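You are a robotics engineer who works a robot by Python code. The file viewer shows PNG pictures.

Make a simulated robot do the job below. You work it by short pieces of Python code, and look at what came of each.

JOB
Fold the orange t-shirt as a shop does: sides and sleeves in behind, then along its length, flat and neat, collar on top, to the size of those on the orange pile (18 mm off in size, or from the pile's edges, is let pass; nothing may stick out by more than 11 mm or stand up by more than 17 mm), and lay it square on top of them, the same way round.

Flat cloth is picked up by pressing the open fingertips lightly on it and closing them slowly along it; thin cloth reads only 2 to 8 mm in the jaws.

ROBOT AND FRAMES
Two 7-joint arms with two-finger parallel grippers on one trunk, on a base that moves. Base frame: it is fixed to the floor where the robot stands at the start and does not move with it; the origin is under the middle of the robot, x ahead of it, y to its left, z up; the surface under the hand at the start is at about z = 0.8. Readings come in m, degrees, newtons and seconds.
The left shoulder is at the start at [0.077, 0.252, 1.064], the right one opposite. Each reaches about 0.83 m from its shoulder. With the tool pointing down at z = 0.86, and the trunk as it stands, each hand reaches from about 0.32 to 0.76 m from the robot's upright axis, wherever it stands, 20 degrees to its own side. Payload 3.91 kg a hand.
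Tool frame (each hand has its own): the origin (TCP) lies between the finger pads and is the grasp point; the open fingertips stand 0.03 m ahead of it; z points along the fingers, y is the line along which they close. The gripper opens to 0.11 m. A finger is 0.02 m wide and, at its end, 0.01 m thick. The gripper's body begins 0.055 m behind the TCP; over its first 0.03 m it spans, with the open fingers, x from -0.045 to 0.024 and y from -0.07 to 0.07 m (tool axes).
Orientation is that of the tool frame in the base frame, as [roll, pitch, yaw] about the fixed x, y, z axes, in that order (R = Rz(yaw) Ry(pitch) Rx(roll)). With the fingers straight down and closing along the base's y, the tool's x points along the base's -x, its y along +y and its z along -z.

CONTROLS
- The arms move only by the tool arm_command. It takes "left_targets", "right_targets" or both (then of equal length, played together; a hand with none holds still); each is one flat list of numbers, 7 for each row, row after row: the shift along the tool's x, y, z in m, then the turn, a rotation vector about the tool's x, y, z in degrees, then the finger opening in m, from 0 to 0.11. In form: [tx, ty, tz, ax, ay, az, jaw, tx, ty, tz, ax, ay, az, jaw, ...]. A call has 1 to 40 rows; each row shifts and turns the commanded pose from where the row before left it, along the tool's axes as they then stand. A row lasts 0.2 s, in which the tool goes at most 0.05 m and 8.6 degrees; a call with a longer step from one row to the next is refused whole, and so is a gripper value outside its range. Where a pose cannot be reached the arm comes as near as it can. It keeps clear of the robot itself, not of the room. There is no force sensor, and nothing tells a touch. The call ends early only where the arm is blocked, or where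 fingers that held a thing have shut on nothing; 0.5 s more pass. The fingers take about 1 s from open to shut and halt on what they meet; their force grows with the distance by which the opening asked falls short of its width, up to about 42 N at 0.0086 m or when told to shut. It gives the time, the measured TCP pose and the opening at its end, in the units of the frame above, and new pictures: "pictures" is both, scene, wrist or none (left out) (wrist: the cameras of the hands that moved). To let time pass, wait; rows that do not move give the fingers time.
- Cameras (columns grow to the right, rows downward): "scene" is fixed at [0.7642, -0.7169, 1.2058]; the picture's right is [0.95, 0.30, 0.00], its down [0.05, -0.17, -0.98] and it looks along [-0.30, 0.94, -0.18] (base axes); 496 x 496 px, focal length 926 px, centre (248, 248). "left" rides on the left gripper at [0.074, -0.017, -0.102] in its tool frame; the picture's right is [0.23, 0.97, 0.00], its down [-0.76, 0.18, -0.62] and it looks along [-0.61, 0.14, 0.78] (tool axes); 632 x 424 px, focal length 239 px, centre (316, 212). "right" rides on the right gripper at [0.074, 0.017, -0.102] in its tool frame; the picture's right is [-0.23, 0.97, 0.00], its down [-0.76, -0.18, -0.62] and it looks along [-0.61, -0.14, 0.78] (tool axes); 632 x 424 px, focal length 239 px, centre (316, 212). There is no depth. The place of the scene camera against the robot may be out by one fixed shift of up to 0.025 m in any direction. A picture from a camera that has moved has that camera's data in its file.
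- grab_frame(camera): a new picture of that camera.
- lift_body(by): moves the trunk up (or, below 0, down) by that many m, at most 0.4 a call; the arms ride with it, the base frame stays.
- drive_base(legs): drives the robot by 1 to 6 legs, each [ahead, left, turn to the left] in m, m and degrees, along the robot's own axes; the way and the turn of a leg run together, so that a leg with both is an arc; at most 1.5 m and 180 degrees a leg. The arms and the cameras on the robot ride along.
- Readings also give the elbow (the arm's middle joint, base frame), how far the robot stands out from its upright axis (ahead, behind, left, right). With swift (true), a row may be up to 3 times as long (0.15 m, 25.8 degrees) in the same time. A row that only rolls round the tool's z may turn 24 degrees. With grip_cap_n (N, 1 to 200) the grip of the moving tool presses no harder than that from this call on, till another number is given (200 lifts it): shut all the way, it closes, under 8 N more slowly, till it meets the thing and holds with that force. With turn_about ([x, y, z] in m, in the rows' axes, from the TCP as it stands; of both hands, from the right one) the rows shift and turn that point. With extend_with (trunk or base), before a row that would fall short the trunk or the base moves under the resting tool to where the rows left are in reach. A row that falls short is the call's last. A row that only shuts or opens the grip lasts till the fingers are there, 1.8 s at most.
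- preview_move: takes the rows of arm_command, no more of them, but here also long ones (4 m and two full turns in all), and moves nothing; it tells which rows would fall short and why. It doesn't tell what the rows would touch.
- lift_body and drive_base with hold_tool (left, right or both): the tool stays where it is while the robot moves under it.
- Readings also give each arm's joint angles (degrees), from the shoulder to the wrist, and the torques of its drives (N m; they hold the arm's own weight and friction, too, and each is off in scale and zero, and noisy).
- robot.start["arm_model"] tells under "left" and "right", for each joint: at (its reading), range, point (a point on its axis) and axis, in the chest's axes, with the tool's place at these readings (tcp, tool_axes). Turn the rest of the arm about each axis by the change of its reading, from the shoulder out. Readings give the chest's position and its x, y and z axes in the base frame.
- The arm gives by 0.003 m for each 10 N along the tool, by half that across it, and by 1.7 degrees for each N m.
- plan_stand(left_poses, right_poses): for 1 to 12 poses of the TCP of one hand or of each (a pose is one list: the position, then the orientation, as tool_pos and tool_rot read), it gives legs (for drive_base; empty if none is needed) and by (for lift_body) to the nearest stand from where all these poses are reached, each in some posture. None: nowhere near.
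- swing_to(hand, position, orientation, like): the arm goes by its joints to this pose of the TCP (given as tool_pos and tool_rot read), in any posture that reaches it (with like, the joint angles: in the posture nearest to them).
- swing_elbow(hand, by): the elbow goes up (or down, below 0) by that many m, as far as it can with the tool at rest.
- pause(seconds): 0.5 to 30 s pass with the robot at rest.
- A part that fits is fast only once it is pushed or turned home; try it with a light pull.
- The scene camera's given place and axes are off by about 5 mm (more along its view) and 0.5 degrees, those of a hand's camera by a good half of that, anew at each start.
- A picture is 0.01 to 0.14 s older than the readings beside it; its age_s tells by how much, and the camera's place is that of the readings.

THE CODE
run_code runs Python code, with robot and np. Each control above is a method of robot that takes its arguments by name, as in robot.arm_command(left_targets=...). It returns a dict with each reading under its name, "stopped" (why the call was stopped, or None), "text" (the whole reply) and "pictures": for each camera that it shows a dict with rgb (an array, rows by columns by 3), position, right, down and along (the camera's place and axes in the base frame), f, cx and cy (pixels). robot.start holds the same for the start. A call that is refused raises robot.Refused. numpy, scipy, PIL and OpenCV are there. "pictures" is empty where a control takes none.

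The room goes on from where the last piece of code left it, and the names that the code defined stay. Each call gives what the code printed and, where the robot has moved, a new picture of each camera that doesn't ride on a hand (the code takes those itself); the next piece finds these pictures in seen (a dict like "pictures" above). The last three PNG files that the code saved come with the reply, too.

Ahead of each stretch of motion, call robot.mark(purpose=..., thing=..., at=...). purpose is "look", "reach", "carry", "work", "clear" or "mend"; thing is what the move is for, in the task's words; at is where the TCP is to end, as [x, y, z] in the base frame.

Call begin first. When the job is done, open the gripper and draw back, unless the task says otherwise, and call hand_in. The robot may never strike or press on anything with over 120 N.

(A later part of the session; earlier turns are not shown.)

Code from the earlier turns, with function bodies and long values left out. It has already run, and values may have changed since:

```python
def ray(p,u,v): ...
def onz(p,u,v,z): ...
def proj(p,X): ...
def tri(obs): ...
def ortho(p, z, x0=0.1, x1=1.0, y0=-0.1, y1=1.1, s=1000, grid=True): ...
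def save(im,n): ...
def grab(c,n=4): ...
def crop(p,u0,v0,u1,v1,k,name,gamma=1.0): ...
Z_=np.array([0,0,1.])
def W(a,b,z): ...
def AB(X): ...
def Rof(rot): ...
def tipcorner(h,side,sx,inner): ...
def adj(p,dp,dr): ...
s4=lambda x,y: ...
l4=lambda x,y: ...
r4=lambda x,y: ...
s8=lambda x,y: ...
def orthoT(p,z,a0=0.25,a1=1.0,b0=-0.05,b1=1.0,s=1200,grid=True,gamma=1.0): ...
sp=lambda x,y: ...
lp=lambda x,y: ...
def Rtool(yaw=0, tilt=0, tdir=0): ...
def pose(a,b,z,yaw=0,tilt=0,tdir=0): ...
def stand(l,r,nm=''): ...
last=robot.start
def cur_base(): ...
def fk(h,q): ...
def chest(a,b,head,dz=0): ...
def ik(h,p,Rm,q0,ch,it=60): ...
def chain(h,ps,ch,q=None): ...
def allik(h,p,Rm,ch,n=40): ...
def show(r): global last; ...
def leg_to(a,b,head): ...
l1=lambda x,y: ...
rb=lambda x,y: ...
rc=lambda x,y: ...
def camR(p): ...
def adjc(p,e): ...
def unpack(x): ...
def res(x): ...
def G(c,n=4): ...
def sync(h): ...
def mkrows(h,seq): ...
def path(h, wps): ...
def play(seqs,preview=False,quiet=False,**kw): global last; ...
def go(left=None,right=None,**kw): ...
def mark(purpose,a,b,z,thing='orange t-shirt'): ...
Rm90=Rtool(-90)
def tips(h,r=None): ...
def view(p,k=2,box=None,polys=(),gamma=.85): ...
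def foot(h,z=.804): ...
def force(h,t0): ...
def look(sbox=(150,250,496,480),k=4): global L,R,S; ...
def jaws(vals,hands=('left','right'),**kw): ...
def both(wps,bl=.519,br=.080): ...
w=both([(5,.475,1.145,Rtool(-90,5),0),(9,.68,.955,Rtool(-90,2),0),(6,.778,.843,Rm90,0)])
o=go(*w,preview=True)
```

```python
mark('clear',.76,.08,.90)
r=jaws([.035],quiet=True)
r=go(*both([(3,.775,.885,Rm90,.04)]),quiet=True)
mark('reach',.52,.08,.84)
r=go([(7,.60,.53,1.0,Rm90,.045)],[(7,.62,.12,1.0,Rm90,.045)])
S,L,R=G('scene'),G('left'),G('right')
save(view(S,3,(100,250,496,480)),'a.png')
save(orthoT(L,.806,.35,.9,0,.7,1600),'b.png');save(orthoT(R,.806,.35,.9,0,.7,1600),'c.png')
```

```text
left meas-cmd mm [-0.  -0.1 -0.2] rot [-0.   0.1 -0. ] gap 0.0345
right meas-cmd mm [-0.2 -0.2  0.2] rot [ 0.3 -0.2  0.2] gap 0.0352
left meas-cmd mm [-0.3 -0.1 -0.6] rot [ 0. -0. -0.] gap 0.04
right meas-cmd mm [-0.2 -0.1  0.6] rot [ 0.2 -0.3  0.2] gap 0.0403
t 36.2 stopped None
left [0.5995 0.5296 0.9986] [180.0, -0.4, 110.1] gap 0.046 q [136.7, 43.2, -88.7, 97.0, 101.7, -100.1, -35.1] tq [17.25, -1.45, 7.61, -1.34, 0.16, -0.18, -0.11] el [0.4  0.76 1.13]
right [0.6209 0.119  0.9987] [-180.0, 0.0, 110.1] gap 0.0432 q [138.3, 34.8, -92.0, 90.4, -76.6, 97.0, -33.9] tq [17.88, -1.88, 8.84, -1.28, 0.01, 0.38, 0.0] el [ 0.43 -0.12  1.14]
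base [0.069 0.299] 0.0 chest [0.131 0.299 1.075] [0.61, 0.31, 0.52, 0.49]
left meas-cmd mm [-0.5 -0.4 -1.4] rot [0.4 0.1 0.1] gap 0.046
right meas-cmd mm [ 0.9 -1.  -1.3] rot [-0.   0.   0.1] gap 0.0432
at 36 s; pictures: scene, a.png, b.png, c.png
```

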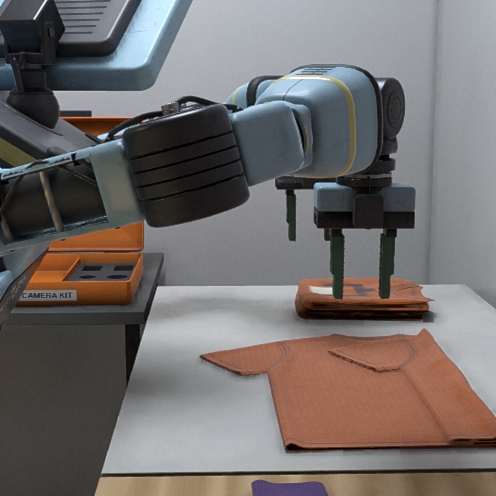

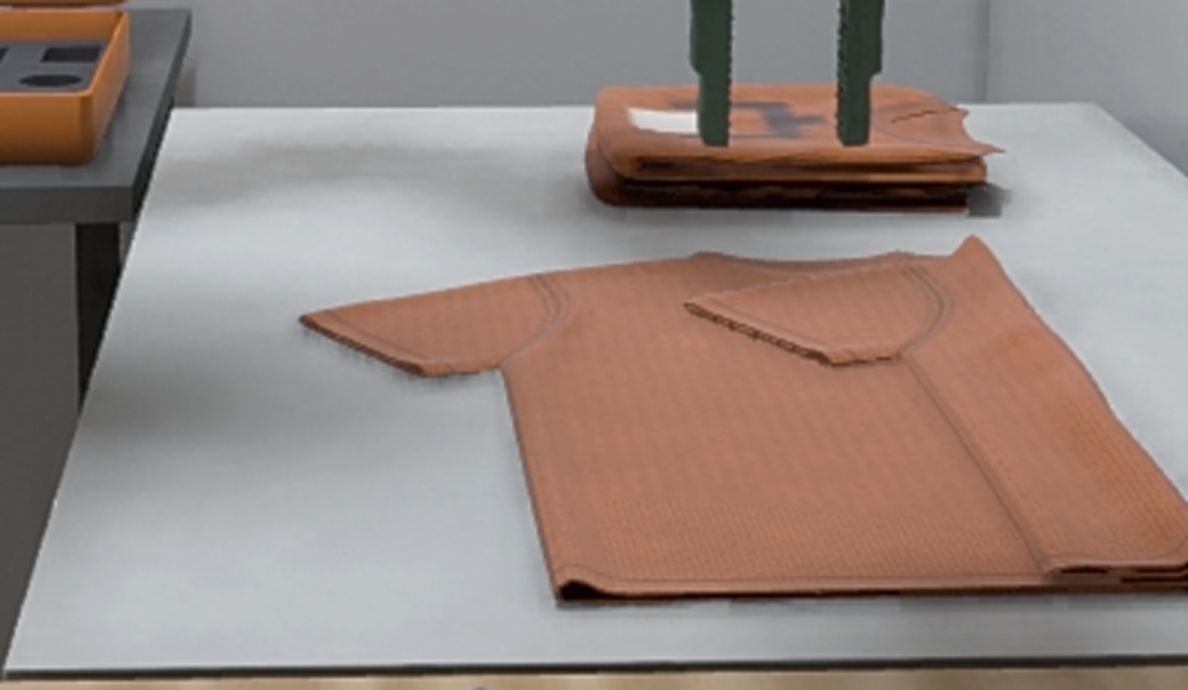

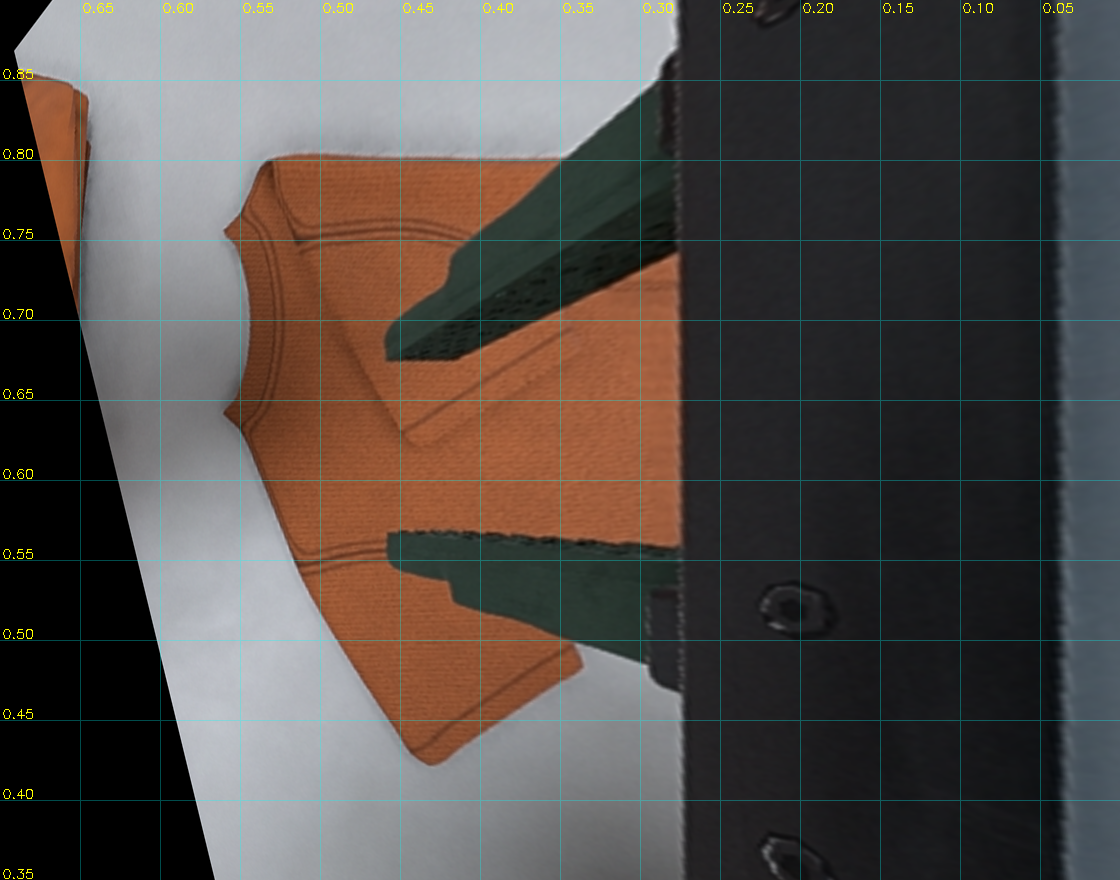

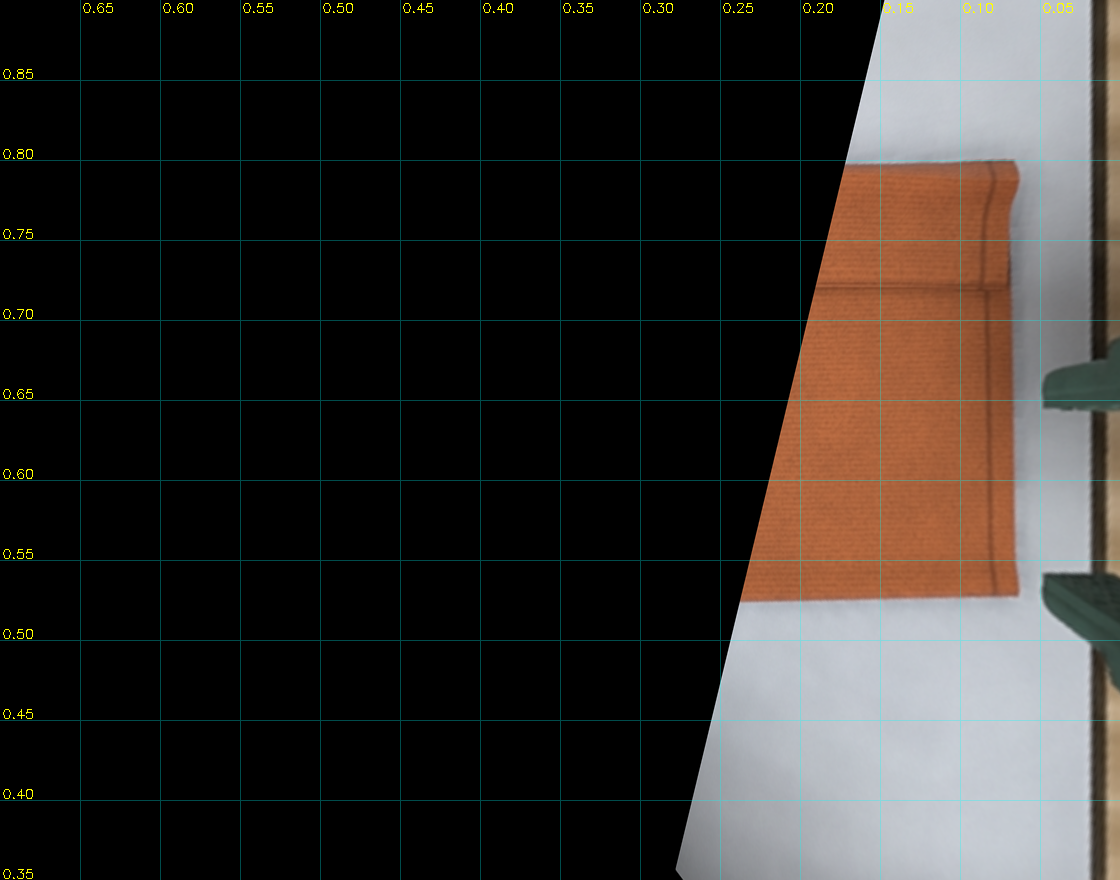

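```python
wl=[(7,.445,.432,.875,Rm90,.032),(3,.44,.427,.85,Rm90,.032)];wr=[(7,.541,.085,.875,Rm90,.03),(3,.538,.082,.85,Rm90,.03)]
o=go(wl,wr,preview=True)
if 'every row' in o['text']:
    r=go(wl,wr)
    t0={h:np.array(last[h+'_joint torques']) for h in('left','right')}
    S,L,R=G('scene'),G('left'),G('right')
    save(view(S,4,(150,280,496,480),tips('left')+tips('right')),'a.png')
    save(view(L,4,(170,60,470,270),foot('left')),'b.png');save(view(R,4,(170,60,470,270),foot('right')),'c.png')
```

```text
left_targets 10 max step 0.048 0.0
right_targets 10 max step 0.03 0.0
every row is in reach
t 38.6 stopped None
left [0.4396 0.4272 0.8492] [179.9, 0.1, 110.2] gap 0.032 q [123.0, 38.3, -95.9, 131.5, 86.8, -85.4, 3.4] tq [14.22, 0.82, 6.54, 1.0, -0.02, 0.04, -0.11] el [0.43 0.73 1.07]
right [0.539  0.0815 0.849 ] [-179.9, -0.1, 110.2] gap 0.0302 q [125.9, 49.3, -99.1, 115.3, -90.3, 83.2, -24.3] tq [14.62, -1.32, 8.64, 0.6, -0.12, 0.24, 0.11] el [ 0.39 -0.18  1.07]
base [0.069 0.299] 0.0 chest [0.131 0.299 1.074] [0.52, 0.31, 0.5, 0.56]
left meas-cmd mm [-0.4  0.2 -0.8] rot [-0.1 -0.1  0.2] gap 0.032
right meas-cmd mm [ 1.  -0.5 -1. ] rot [0.1 0.1 0.2] gap 0.0302
at 39 s; pictures: scene, a.png, b.png, c.png
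```

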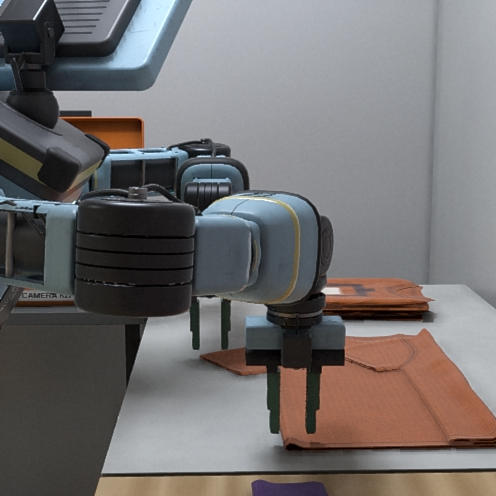

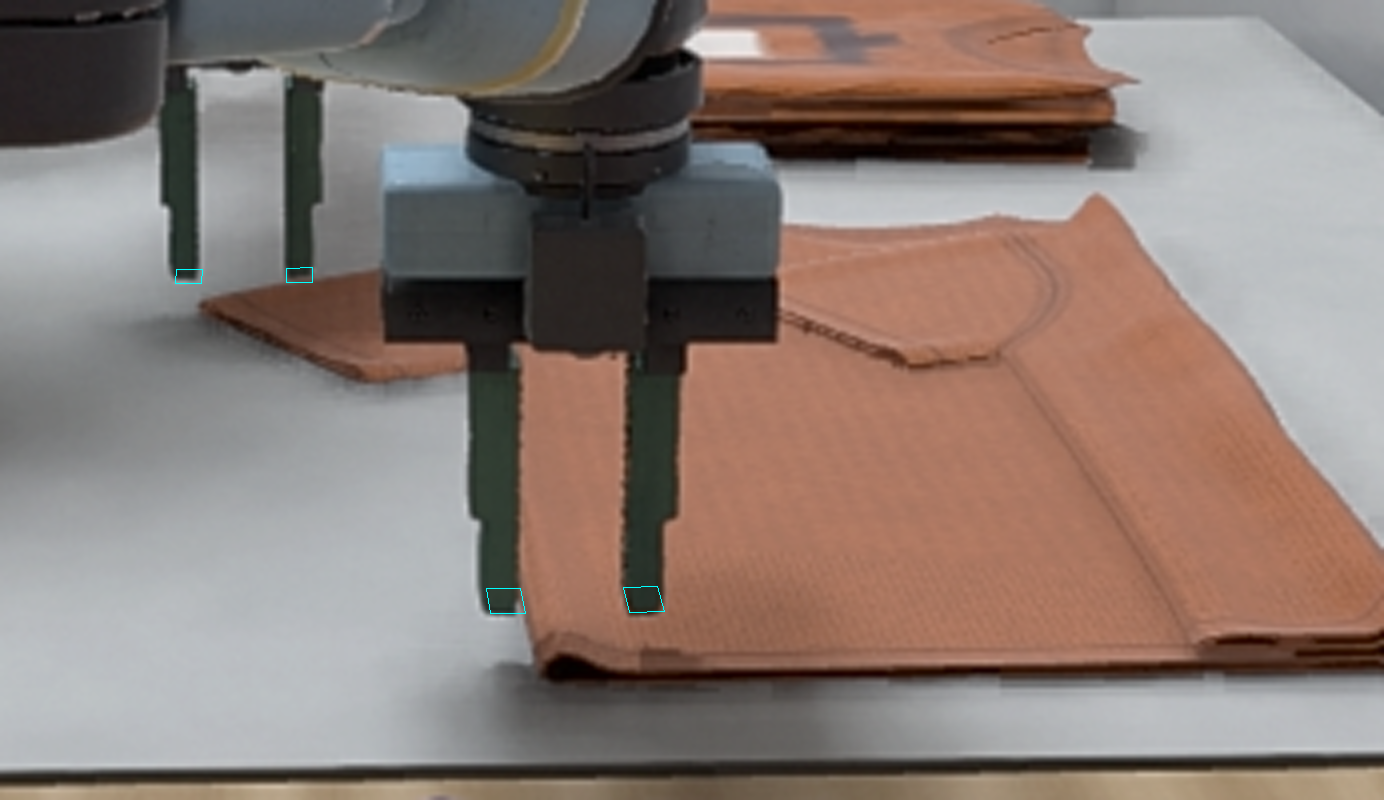

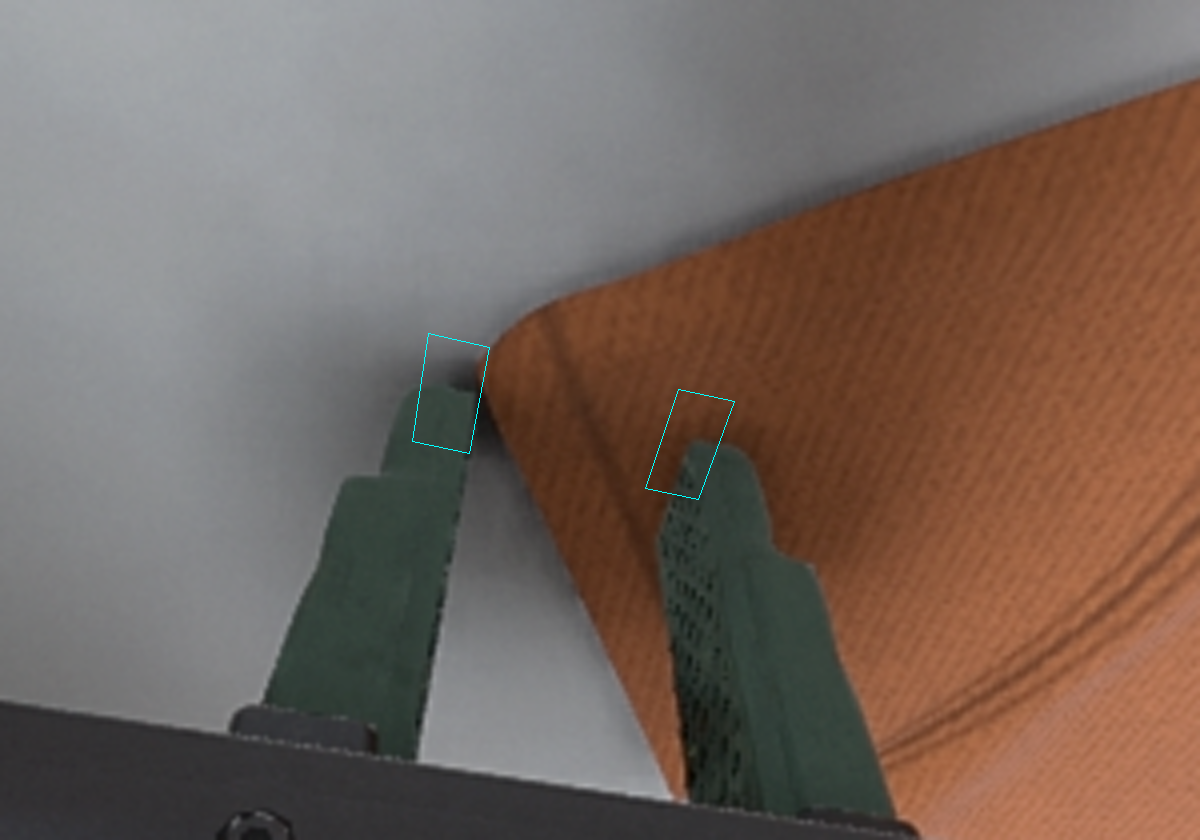

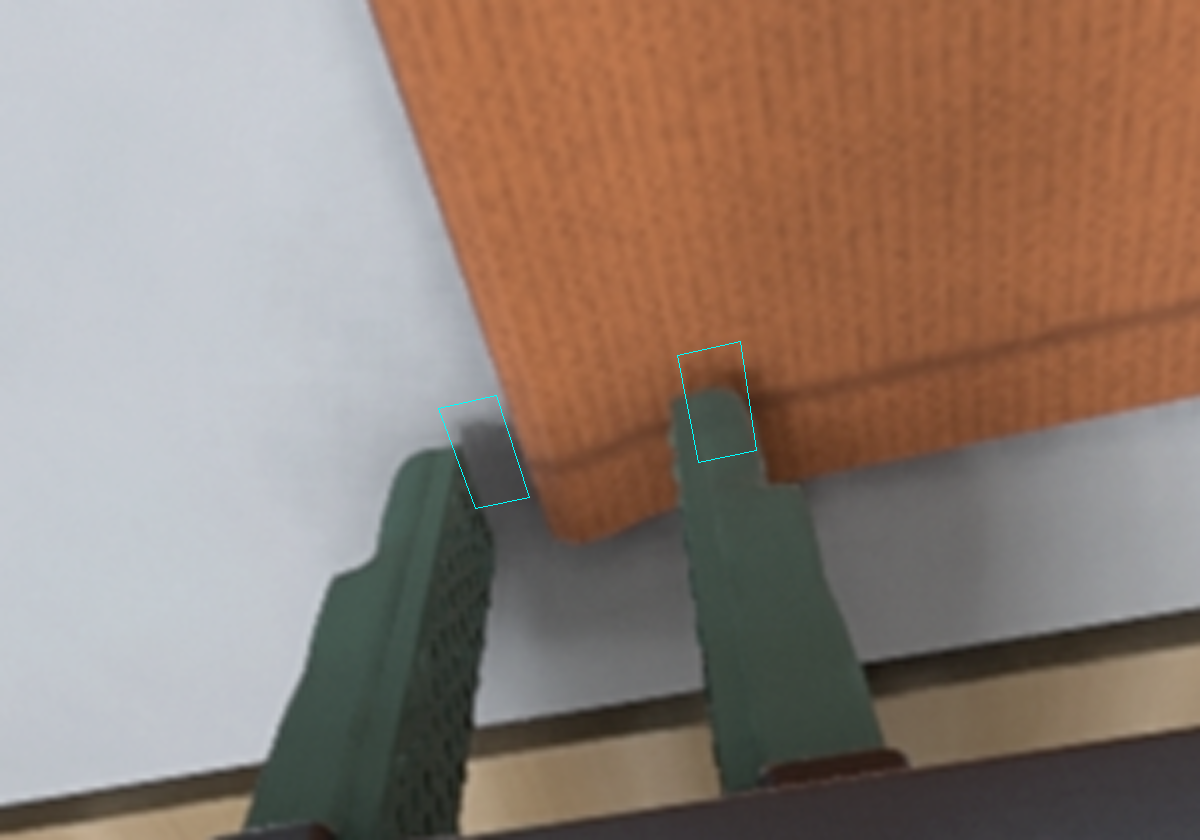

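```python
r=go([(4,.4435,.431,.832,Rm90,.032)],[(4,.538,.080,.832,Rm90,.03)],quiet=True)
r=go([(5,.4525,.431,.832,Rm90,.014),(1,.4555,.431,.832,Rm90,0),(1,.4555,.431,.832,Rm90,0)],[(5,.546,.080,.832,Rm90,.014),(1,.549,.080,.832,Rm90,0),(1,.549,.080,.832,Rm90,0)])
def close_look(sbox=(150,280,496,480)):
    global S,L,R
    S,L,R=G('scene'),G('left'),G('right')
    save(view(S,4,sbox),'a.png');save(view(L,4,(170,60,470,270)),'b.png');save(view(R,4,(170,60,470,270)),'c.png')
close_look()
```

```text
left meas-cmd mm [-0.7 -0.1  1.4] rot [-0.1 -0.3  0.2] gap 0.032
right meas-cmd mm [ 0.2 -0.3  1.2] rot [ 0.1 -0.1  0.2] gap 0.0302
t 41.4 stopped None
left [0.4541 0.4313 0.8334] [179.7, 0.0, 110.2] gap 0.0022 q [122.3, 38.6, -98.2, 128.7, 84.7, -83.6, 0.6] tq [13.45, -0.09, 5.62, -0.08, -0.14, -0.04, -0.12] el [0.43 0.74 1.06]
right [0.5488 0.0802 0.833 ] [179.7, -0.1, 109.9] gap 0.0025 q [124.0, 48.5, -99.6, 113.0, -92.3, 81.7, -25.3] tq [13.25, -0.39, 7.22, 0.44, -0.25, 0.22, 0.08] el [ 0.39 -0.18  1.07]
base [0.069 0.299] 0.0 chest [0.13  0.299 1.074] [0.53, 0.31, 0.5, 0.55]
left meas-cmd mm [-1.4  0.3  1.4] rot [ 0.1 -0.3  0.2] gap 0.0022
right meas-cmd mm [-0.2  0.2  1. ] rot [ 0.2 -0.2 -0.1] gap 0.0025
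at 41 s; pictures: scene, a.png, b.png, c.png
```

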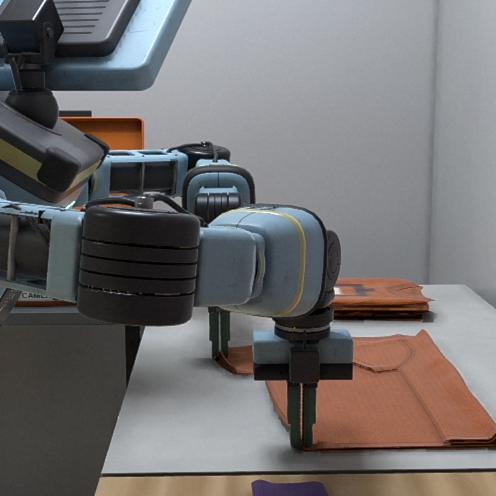

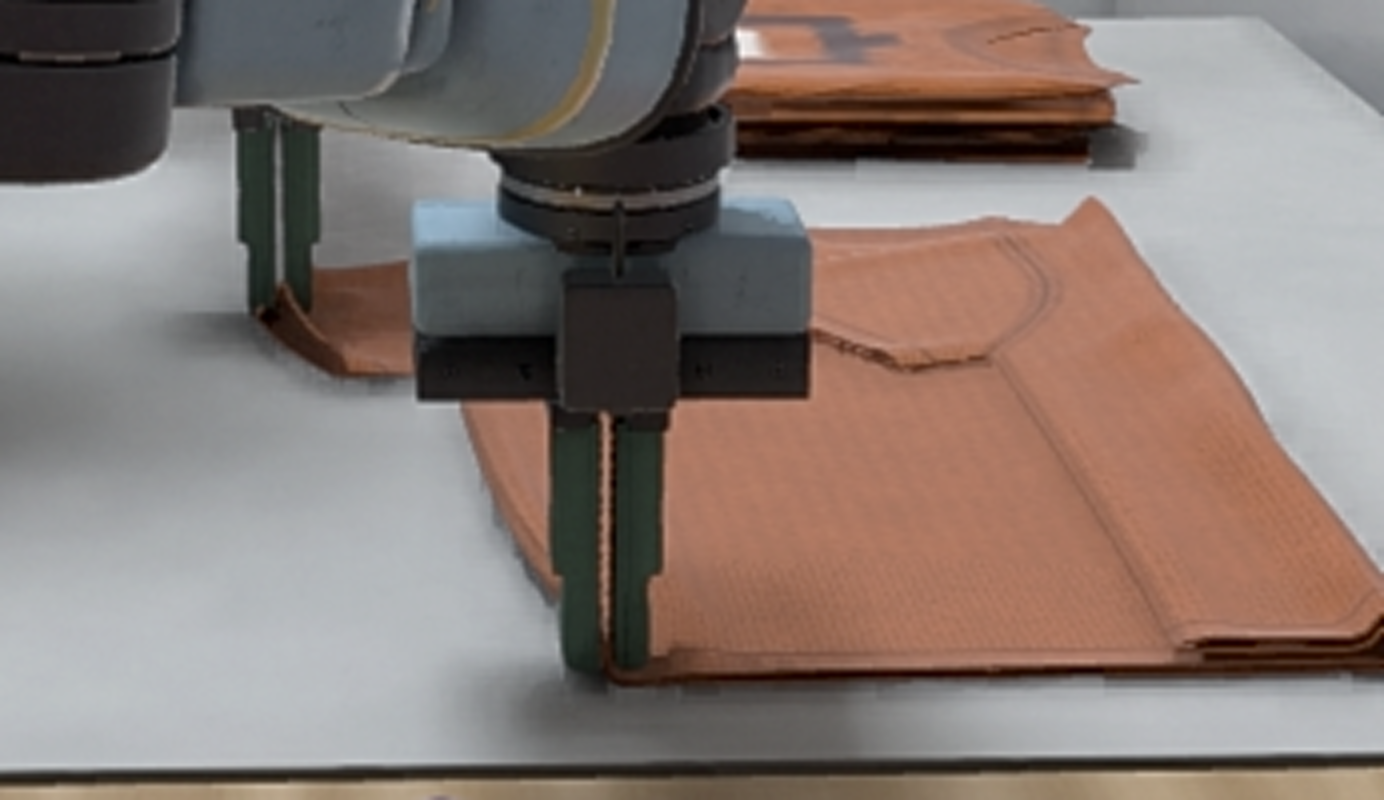

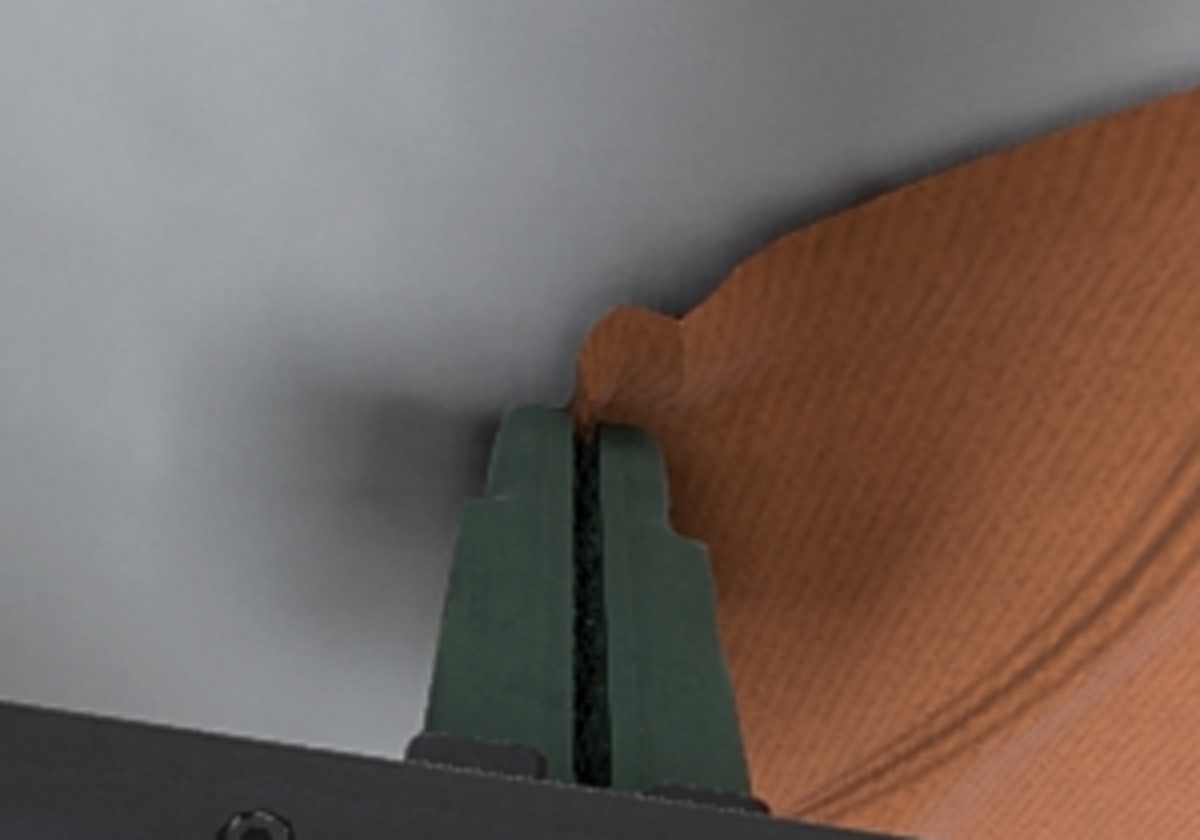

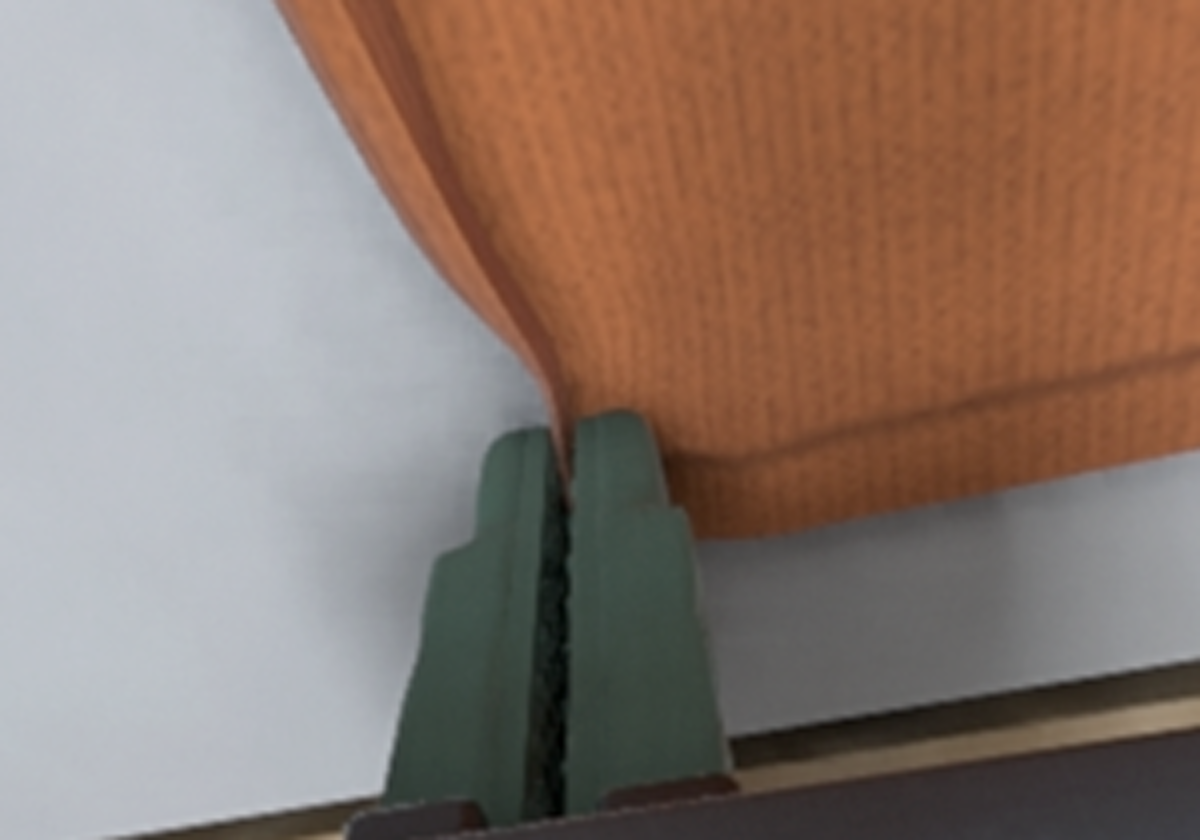

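```python
def tipseq(p,Rm,j): return (p-0.03*Rm[:,2],Rm,j)
def arc(p0,p1,H,n,Rf,j=0.0):
    seq=[]
    for i in range(1,n+1):
        f=i/n;th=np.pi*f;s=(1-np.cos(th))/2
        p=W(*p0)+(W(*p1)-W(*p0))*s+Z_*H*np.sin(th)
        seq.append(tipseq(p,Rf(s),j))
    return seq
sq={'left':arc((.4555,.431,.802),(.734,.432,.819),.108,16,lambda s:Rtool(-90,-6*s)),
    'right':arc((.549,.080,.802),(.640,.079,.817),.033,16,lambda s:Rtool(-90,-22*s))}
o=play(sq,preview=True)
if 'every row' in o['text']:
    mark('work',.74,.432,.85)
    r=play(sq);look((150,280,496,480),4)
```

```text
left_targets 16 max step 0.028 0.6
right_targets 16 max step 0.01 2.1
every row is in reach
t 45.0 stopped None
left [0.737  0.432  0.8479] [-174.1, -0.1, 110.0] gap 0.0022 q [120.9, 7.9, -94.0, 39.9, 95.5, -91.4, -58.2] tq [22.54, 0.77, 4.7, 0.05, -0.04, -0.07, -0.03] el [0.48 0.57 1.05]
right [0.6521 0.0789 0.8445] [-158.4, 0.0, 109.8] gap 0.0025 q [121.8, 27.0, -98.1, 63.1, -73.7, 100.1, -53.5] tq [20.69, -0.17, 7.38, 0.22, 0.05, 0.56, 0.07] el [ 0.46 -0.08  1.06]
base [0.069 0.299] 0.0 chest [0.13  0.3   1.075] [0.74, 0.31, 0.34, 0.45]
left meas-cmd mm [-0.1 -0.  -0.9] rot [ 0.1 -0.1 -0. ] gap 0.0022
right meas-cmd mm [ 0.9 -0.1 -0.3] rot [ 0.1 -0.4 -0.2] gap 0.0025
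at 45 s; pictures: scene, a.png, b.png, c.png
```

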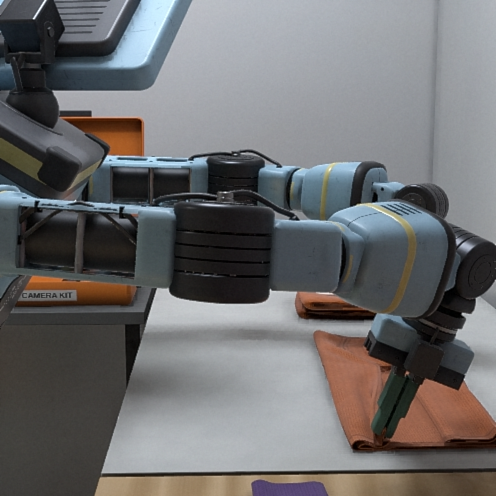

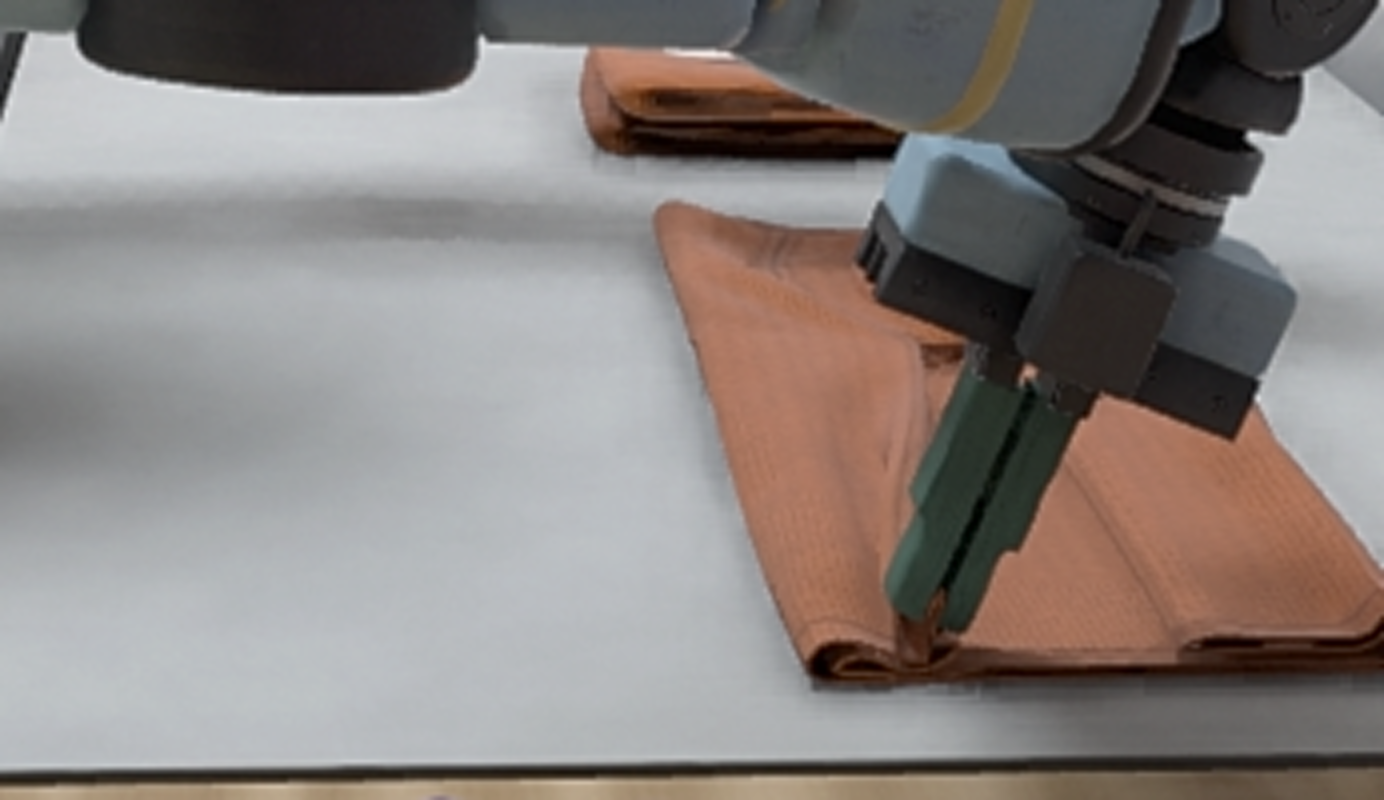

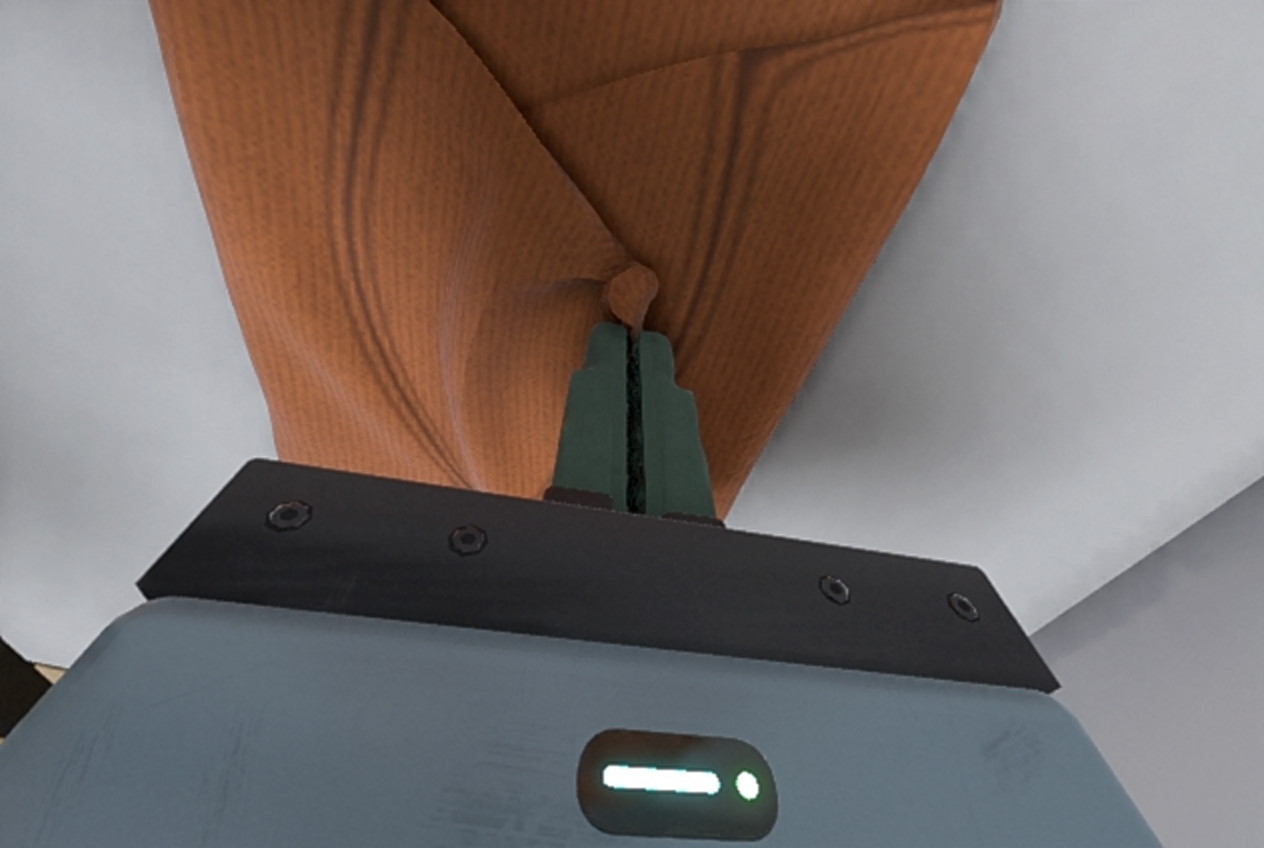

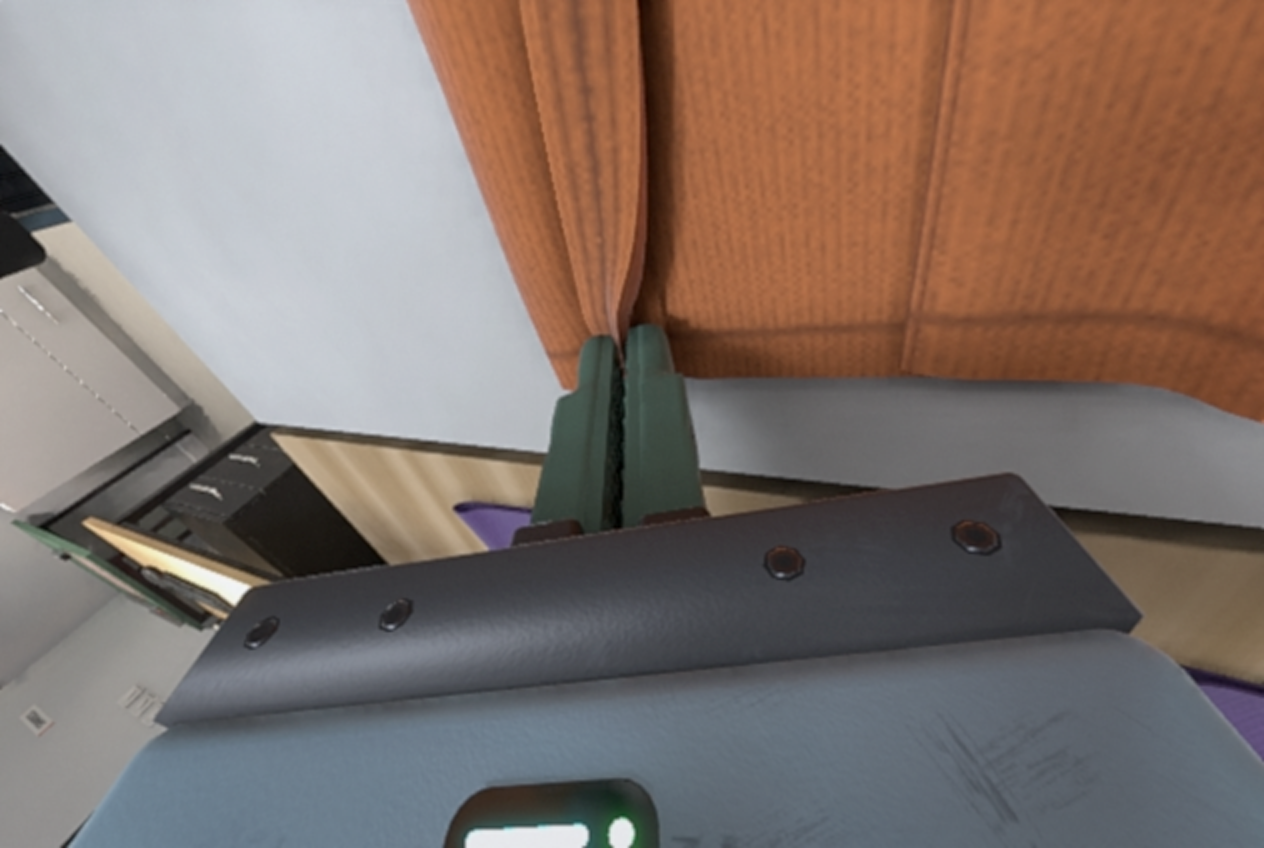

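```python
for u,v,z in[(150+808/4,280+665/4,.807),(150+740/4,280+510/4,.807),(150+692/4,280+345/4,.808),(150+655/4,280+215/4,.815)]:
    print(np.round(AB(onz(S,u,v,z)),3))
save(orthoT(S,.808,.5,.85,0,.65,1800),'a.png');save(orthoT(L,.81,.5,.85,.25,.65,2600),'b.png');save(view(S,12,(335,410,435,460)),'c.png')
```

```text
[0.604 0.059 0.807]
[0.601 0.191 0.807]
[0.605 0.368 0.808]
[0.607 0.526 0.815]
at 45 s; pictures: a.png, b.png, c.png
```

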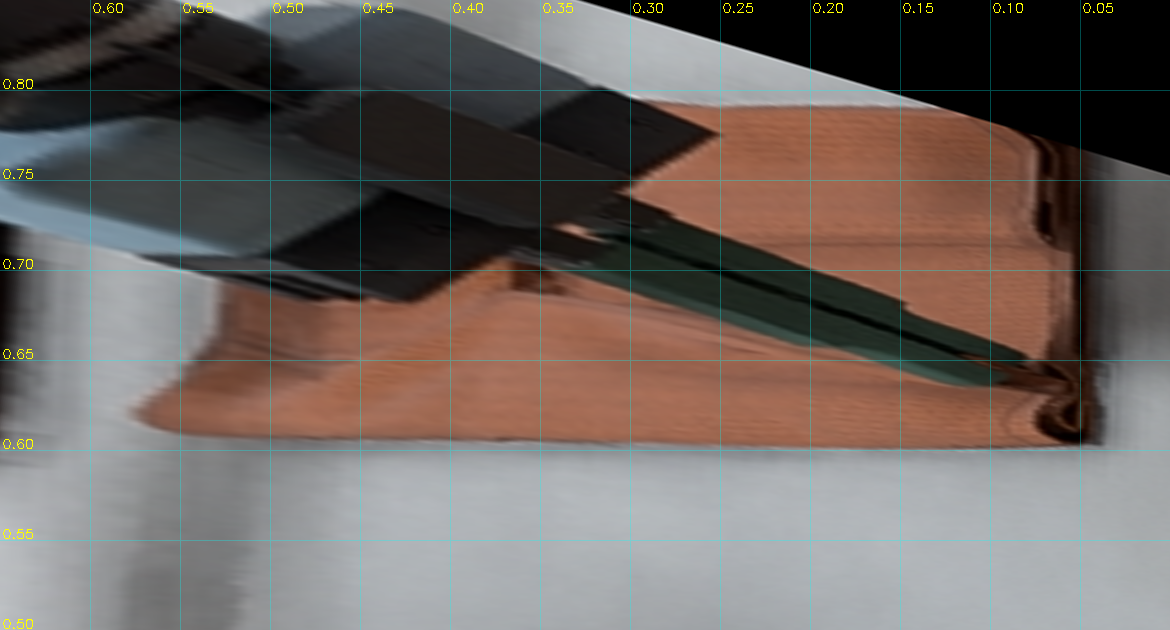

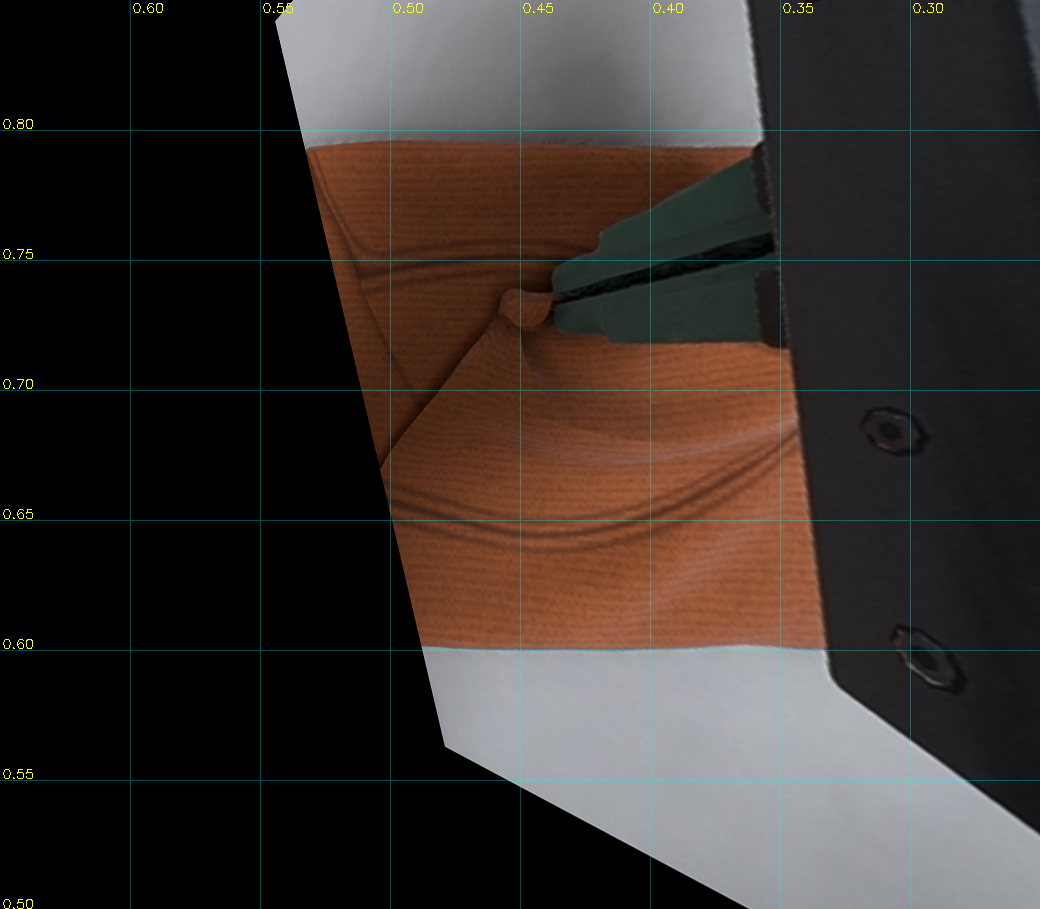

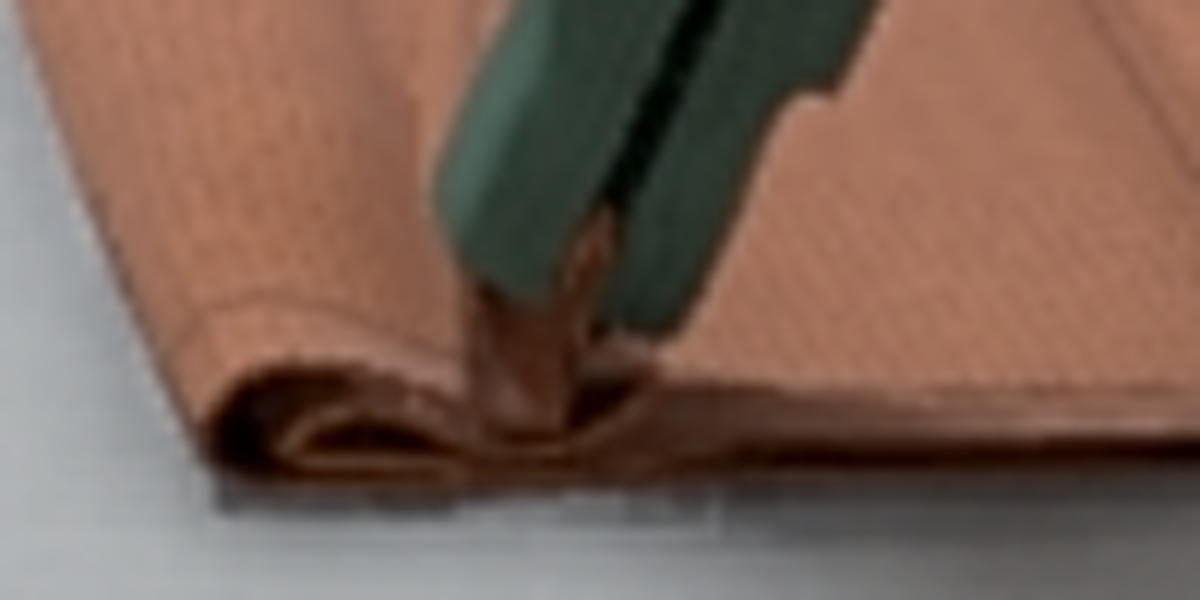

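```python
def line(p0,p1,n,Rm,j=0.0): return [tipseq(W(*p0)+(W(*p1)-W(*p0))*i/n,Rm,j) for i in range(1,n+1)]
sq={'left':line((.734,.432,.819),(.745,.432,.821),3,Rtool(-90,-6)),'right':line((.640,.079,.817),(.656,.079,.818),3,Rtool(-90,-22))}
o=play(sq,preview=True)
if 'every row' in o['text']:
    r=play(sq)
    S,L,R=G('scene'),G('left'),G('right')
    save(view(S,7,(300,320,496,460)),'a.png');save(orthoT(L,.81,.5,.85,.25,.65,2600),'b.png');save(view(R,2),'c.png')
```

```text
left_targets 3 max step 0.004 0.0
right_targets 3 max step 0.005 0.0
every row is in reach
t 45.8 stopped None
left [0.7477 0.4325 0.8494] [-173.9, 0.0, 110.1] gap 0.0022 q [120.7, 4.0, -93.7, 31.2, 95.3, -92.2, -62.9] tq [23.32, 0.76, 3.67, 0.12, -0.04, -0.07, 0.0] el [0.48 0.55 1.05]
right [0.6681 0.0785 0.8452] [-158.3, 0.0, 109.8] gap 0.0025 q [121.6, 23.8, -98.0, 56.2, -74.1, 101.2, -57.1] tq [20.74, -0.11, 6.65, 0.15, 0.0, 0.59, 0.08] el [ 0.46 -0.06  1.06]
base [0.069 0.299] 0.0 chest [0.13  0.299 1.075] [0.75, 0.31, 0.32, 0.43]
left meas-cmd mm [-0.4  0.5 -1.4] rot [-0.   0.1  0.1] gap 0.0022
right meas-cmd mm [ 0.8 -0.5 -0.6] rot [ 0.1 -0.3 -0.2] gap 0.0025
at 46 s; pictures: scene, a.png, b.png, c.png
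```

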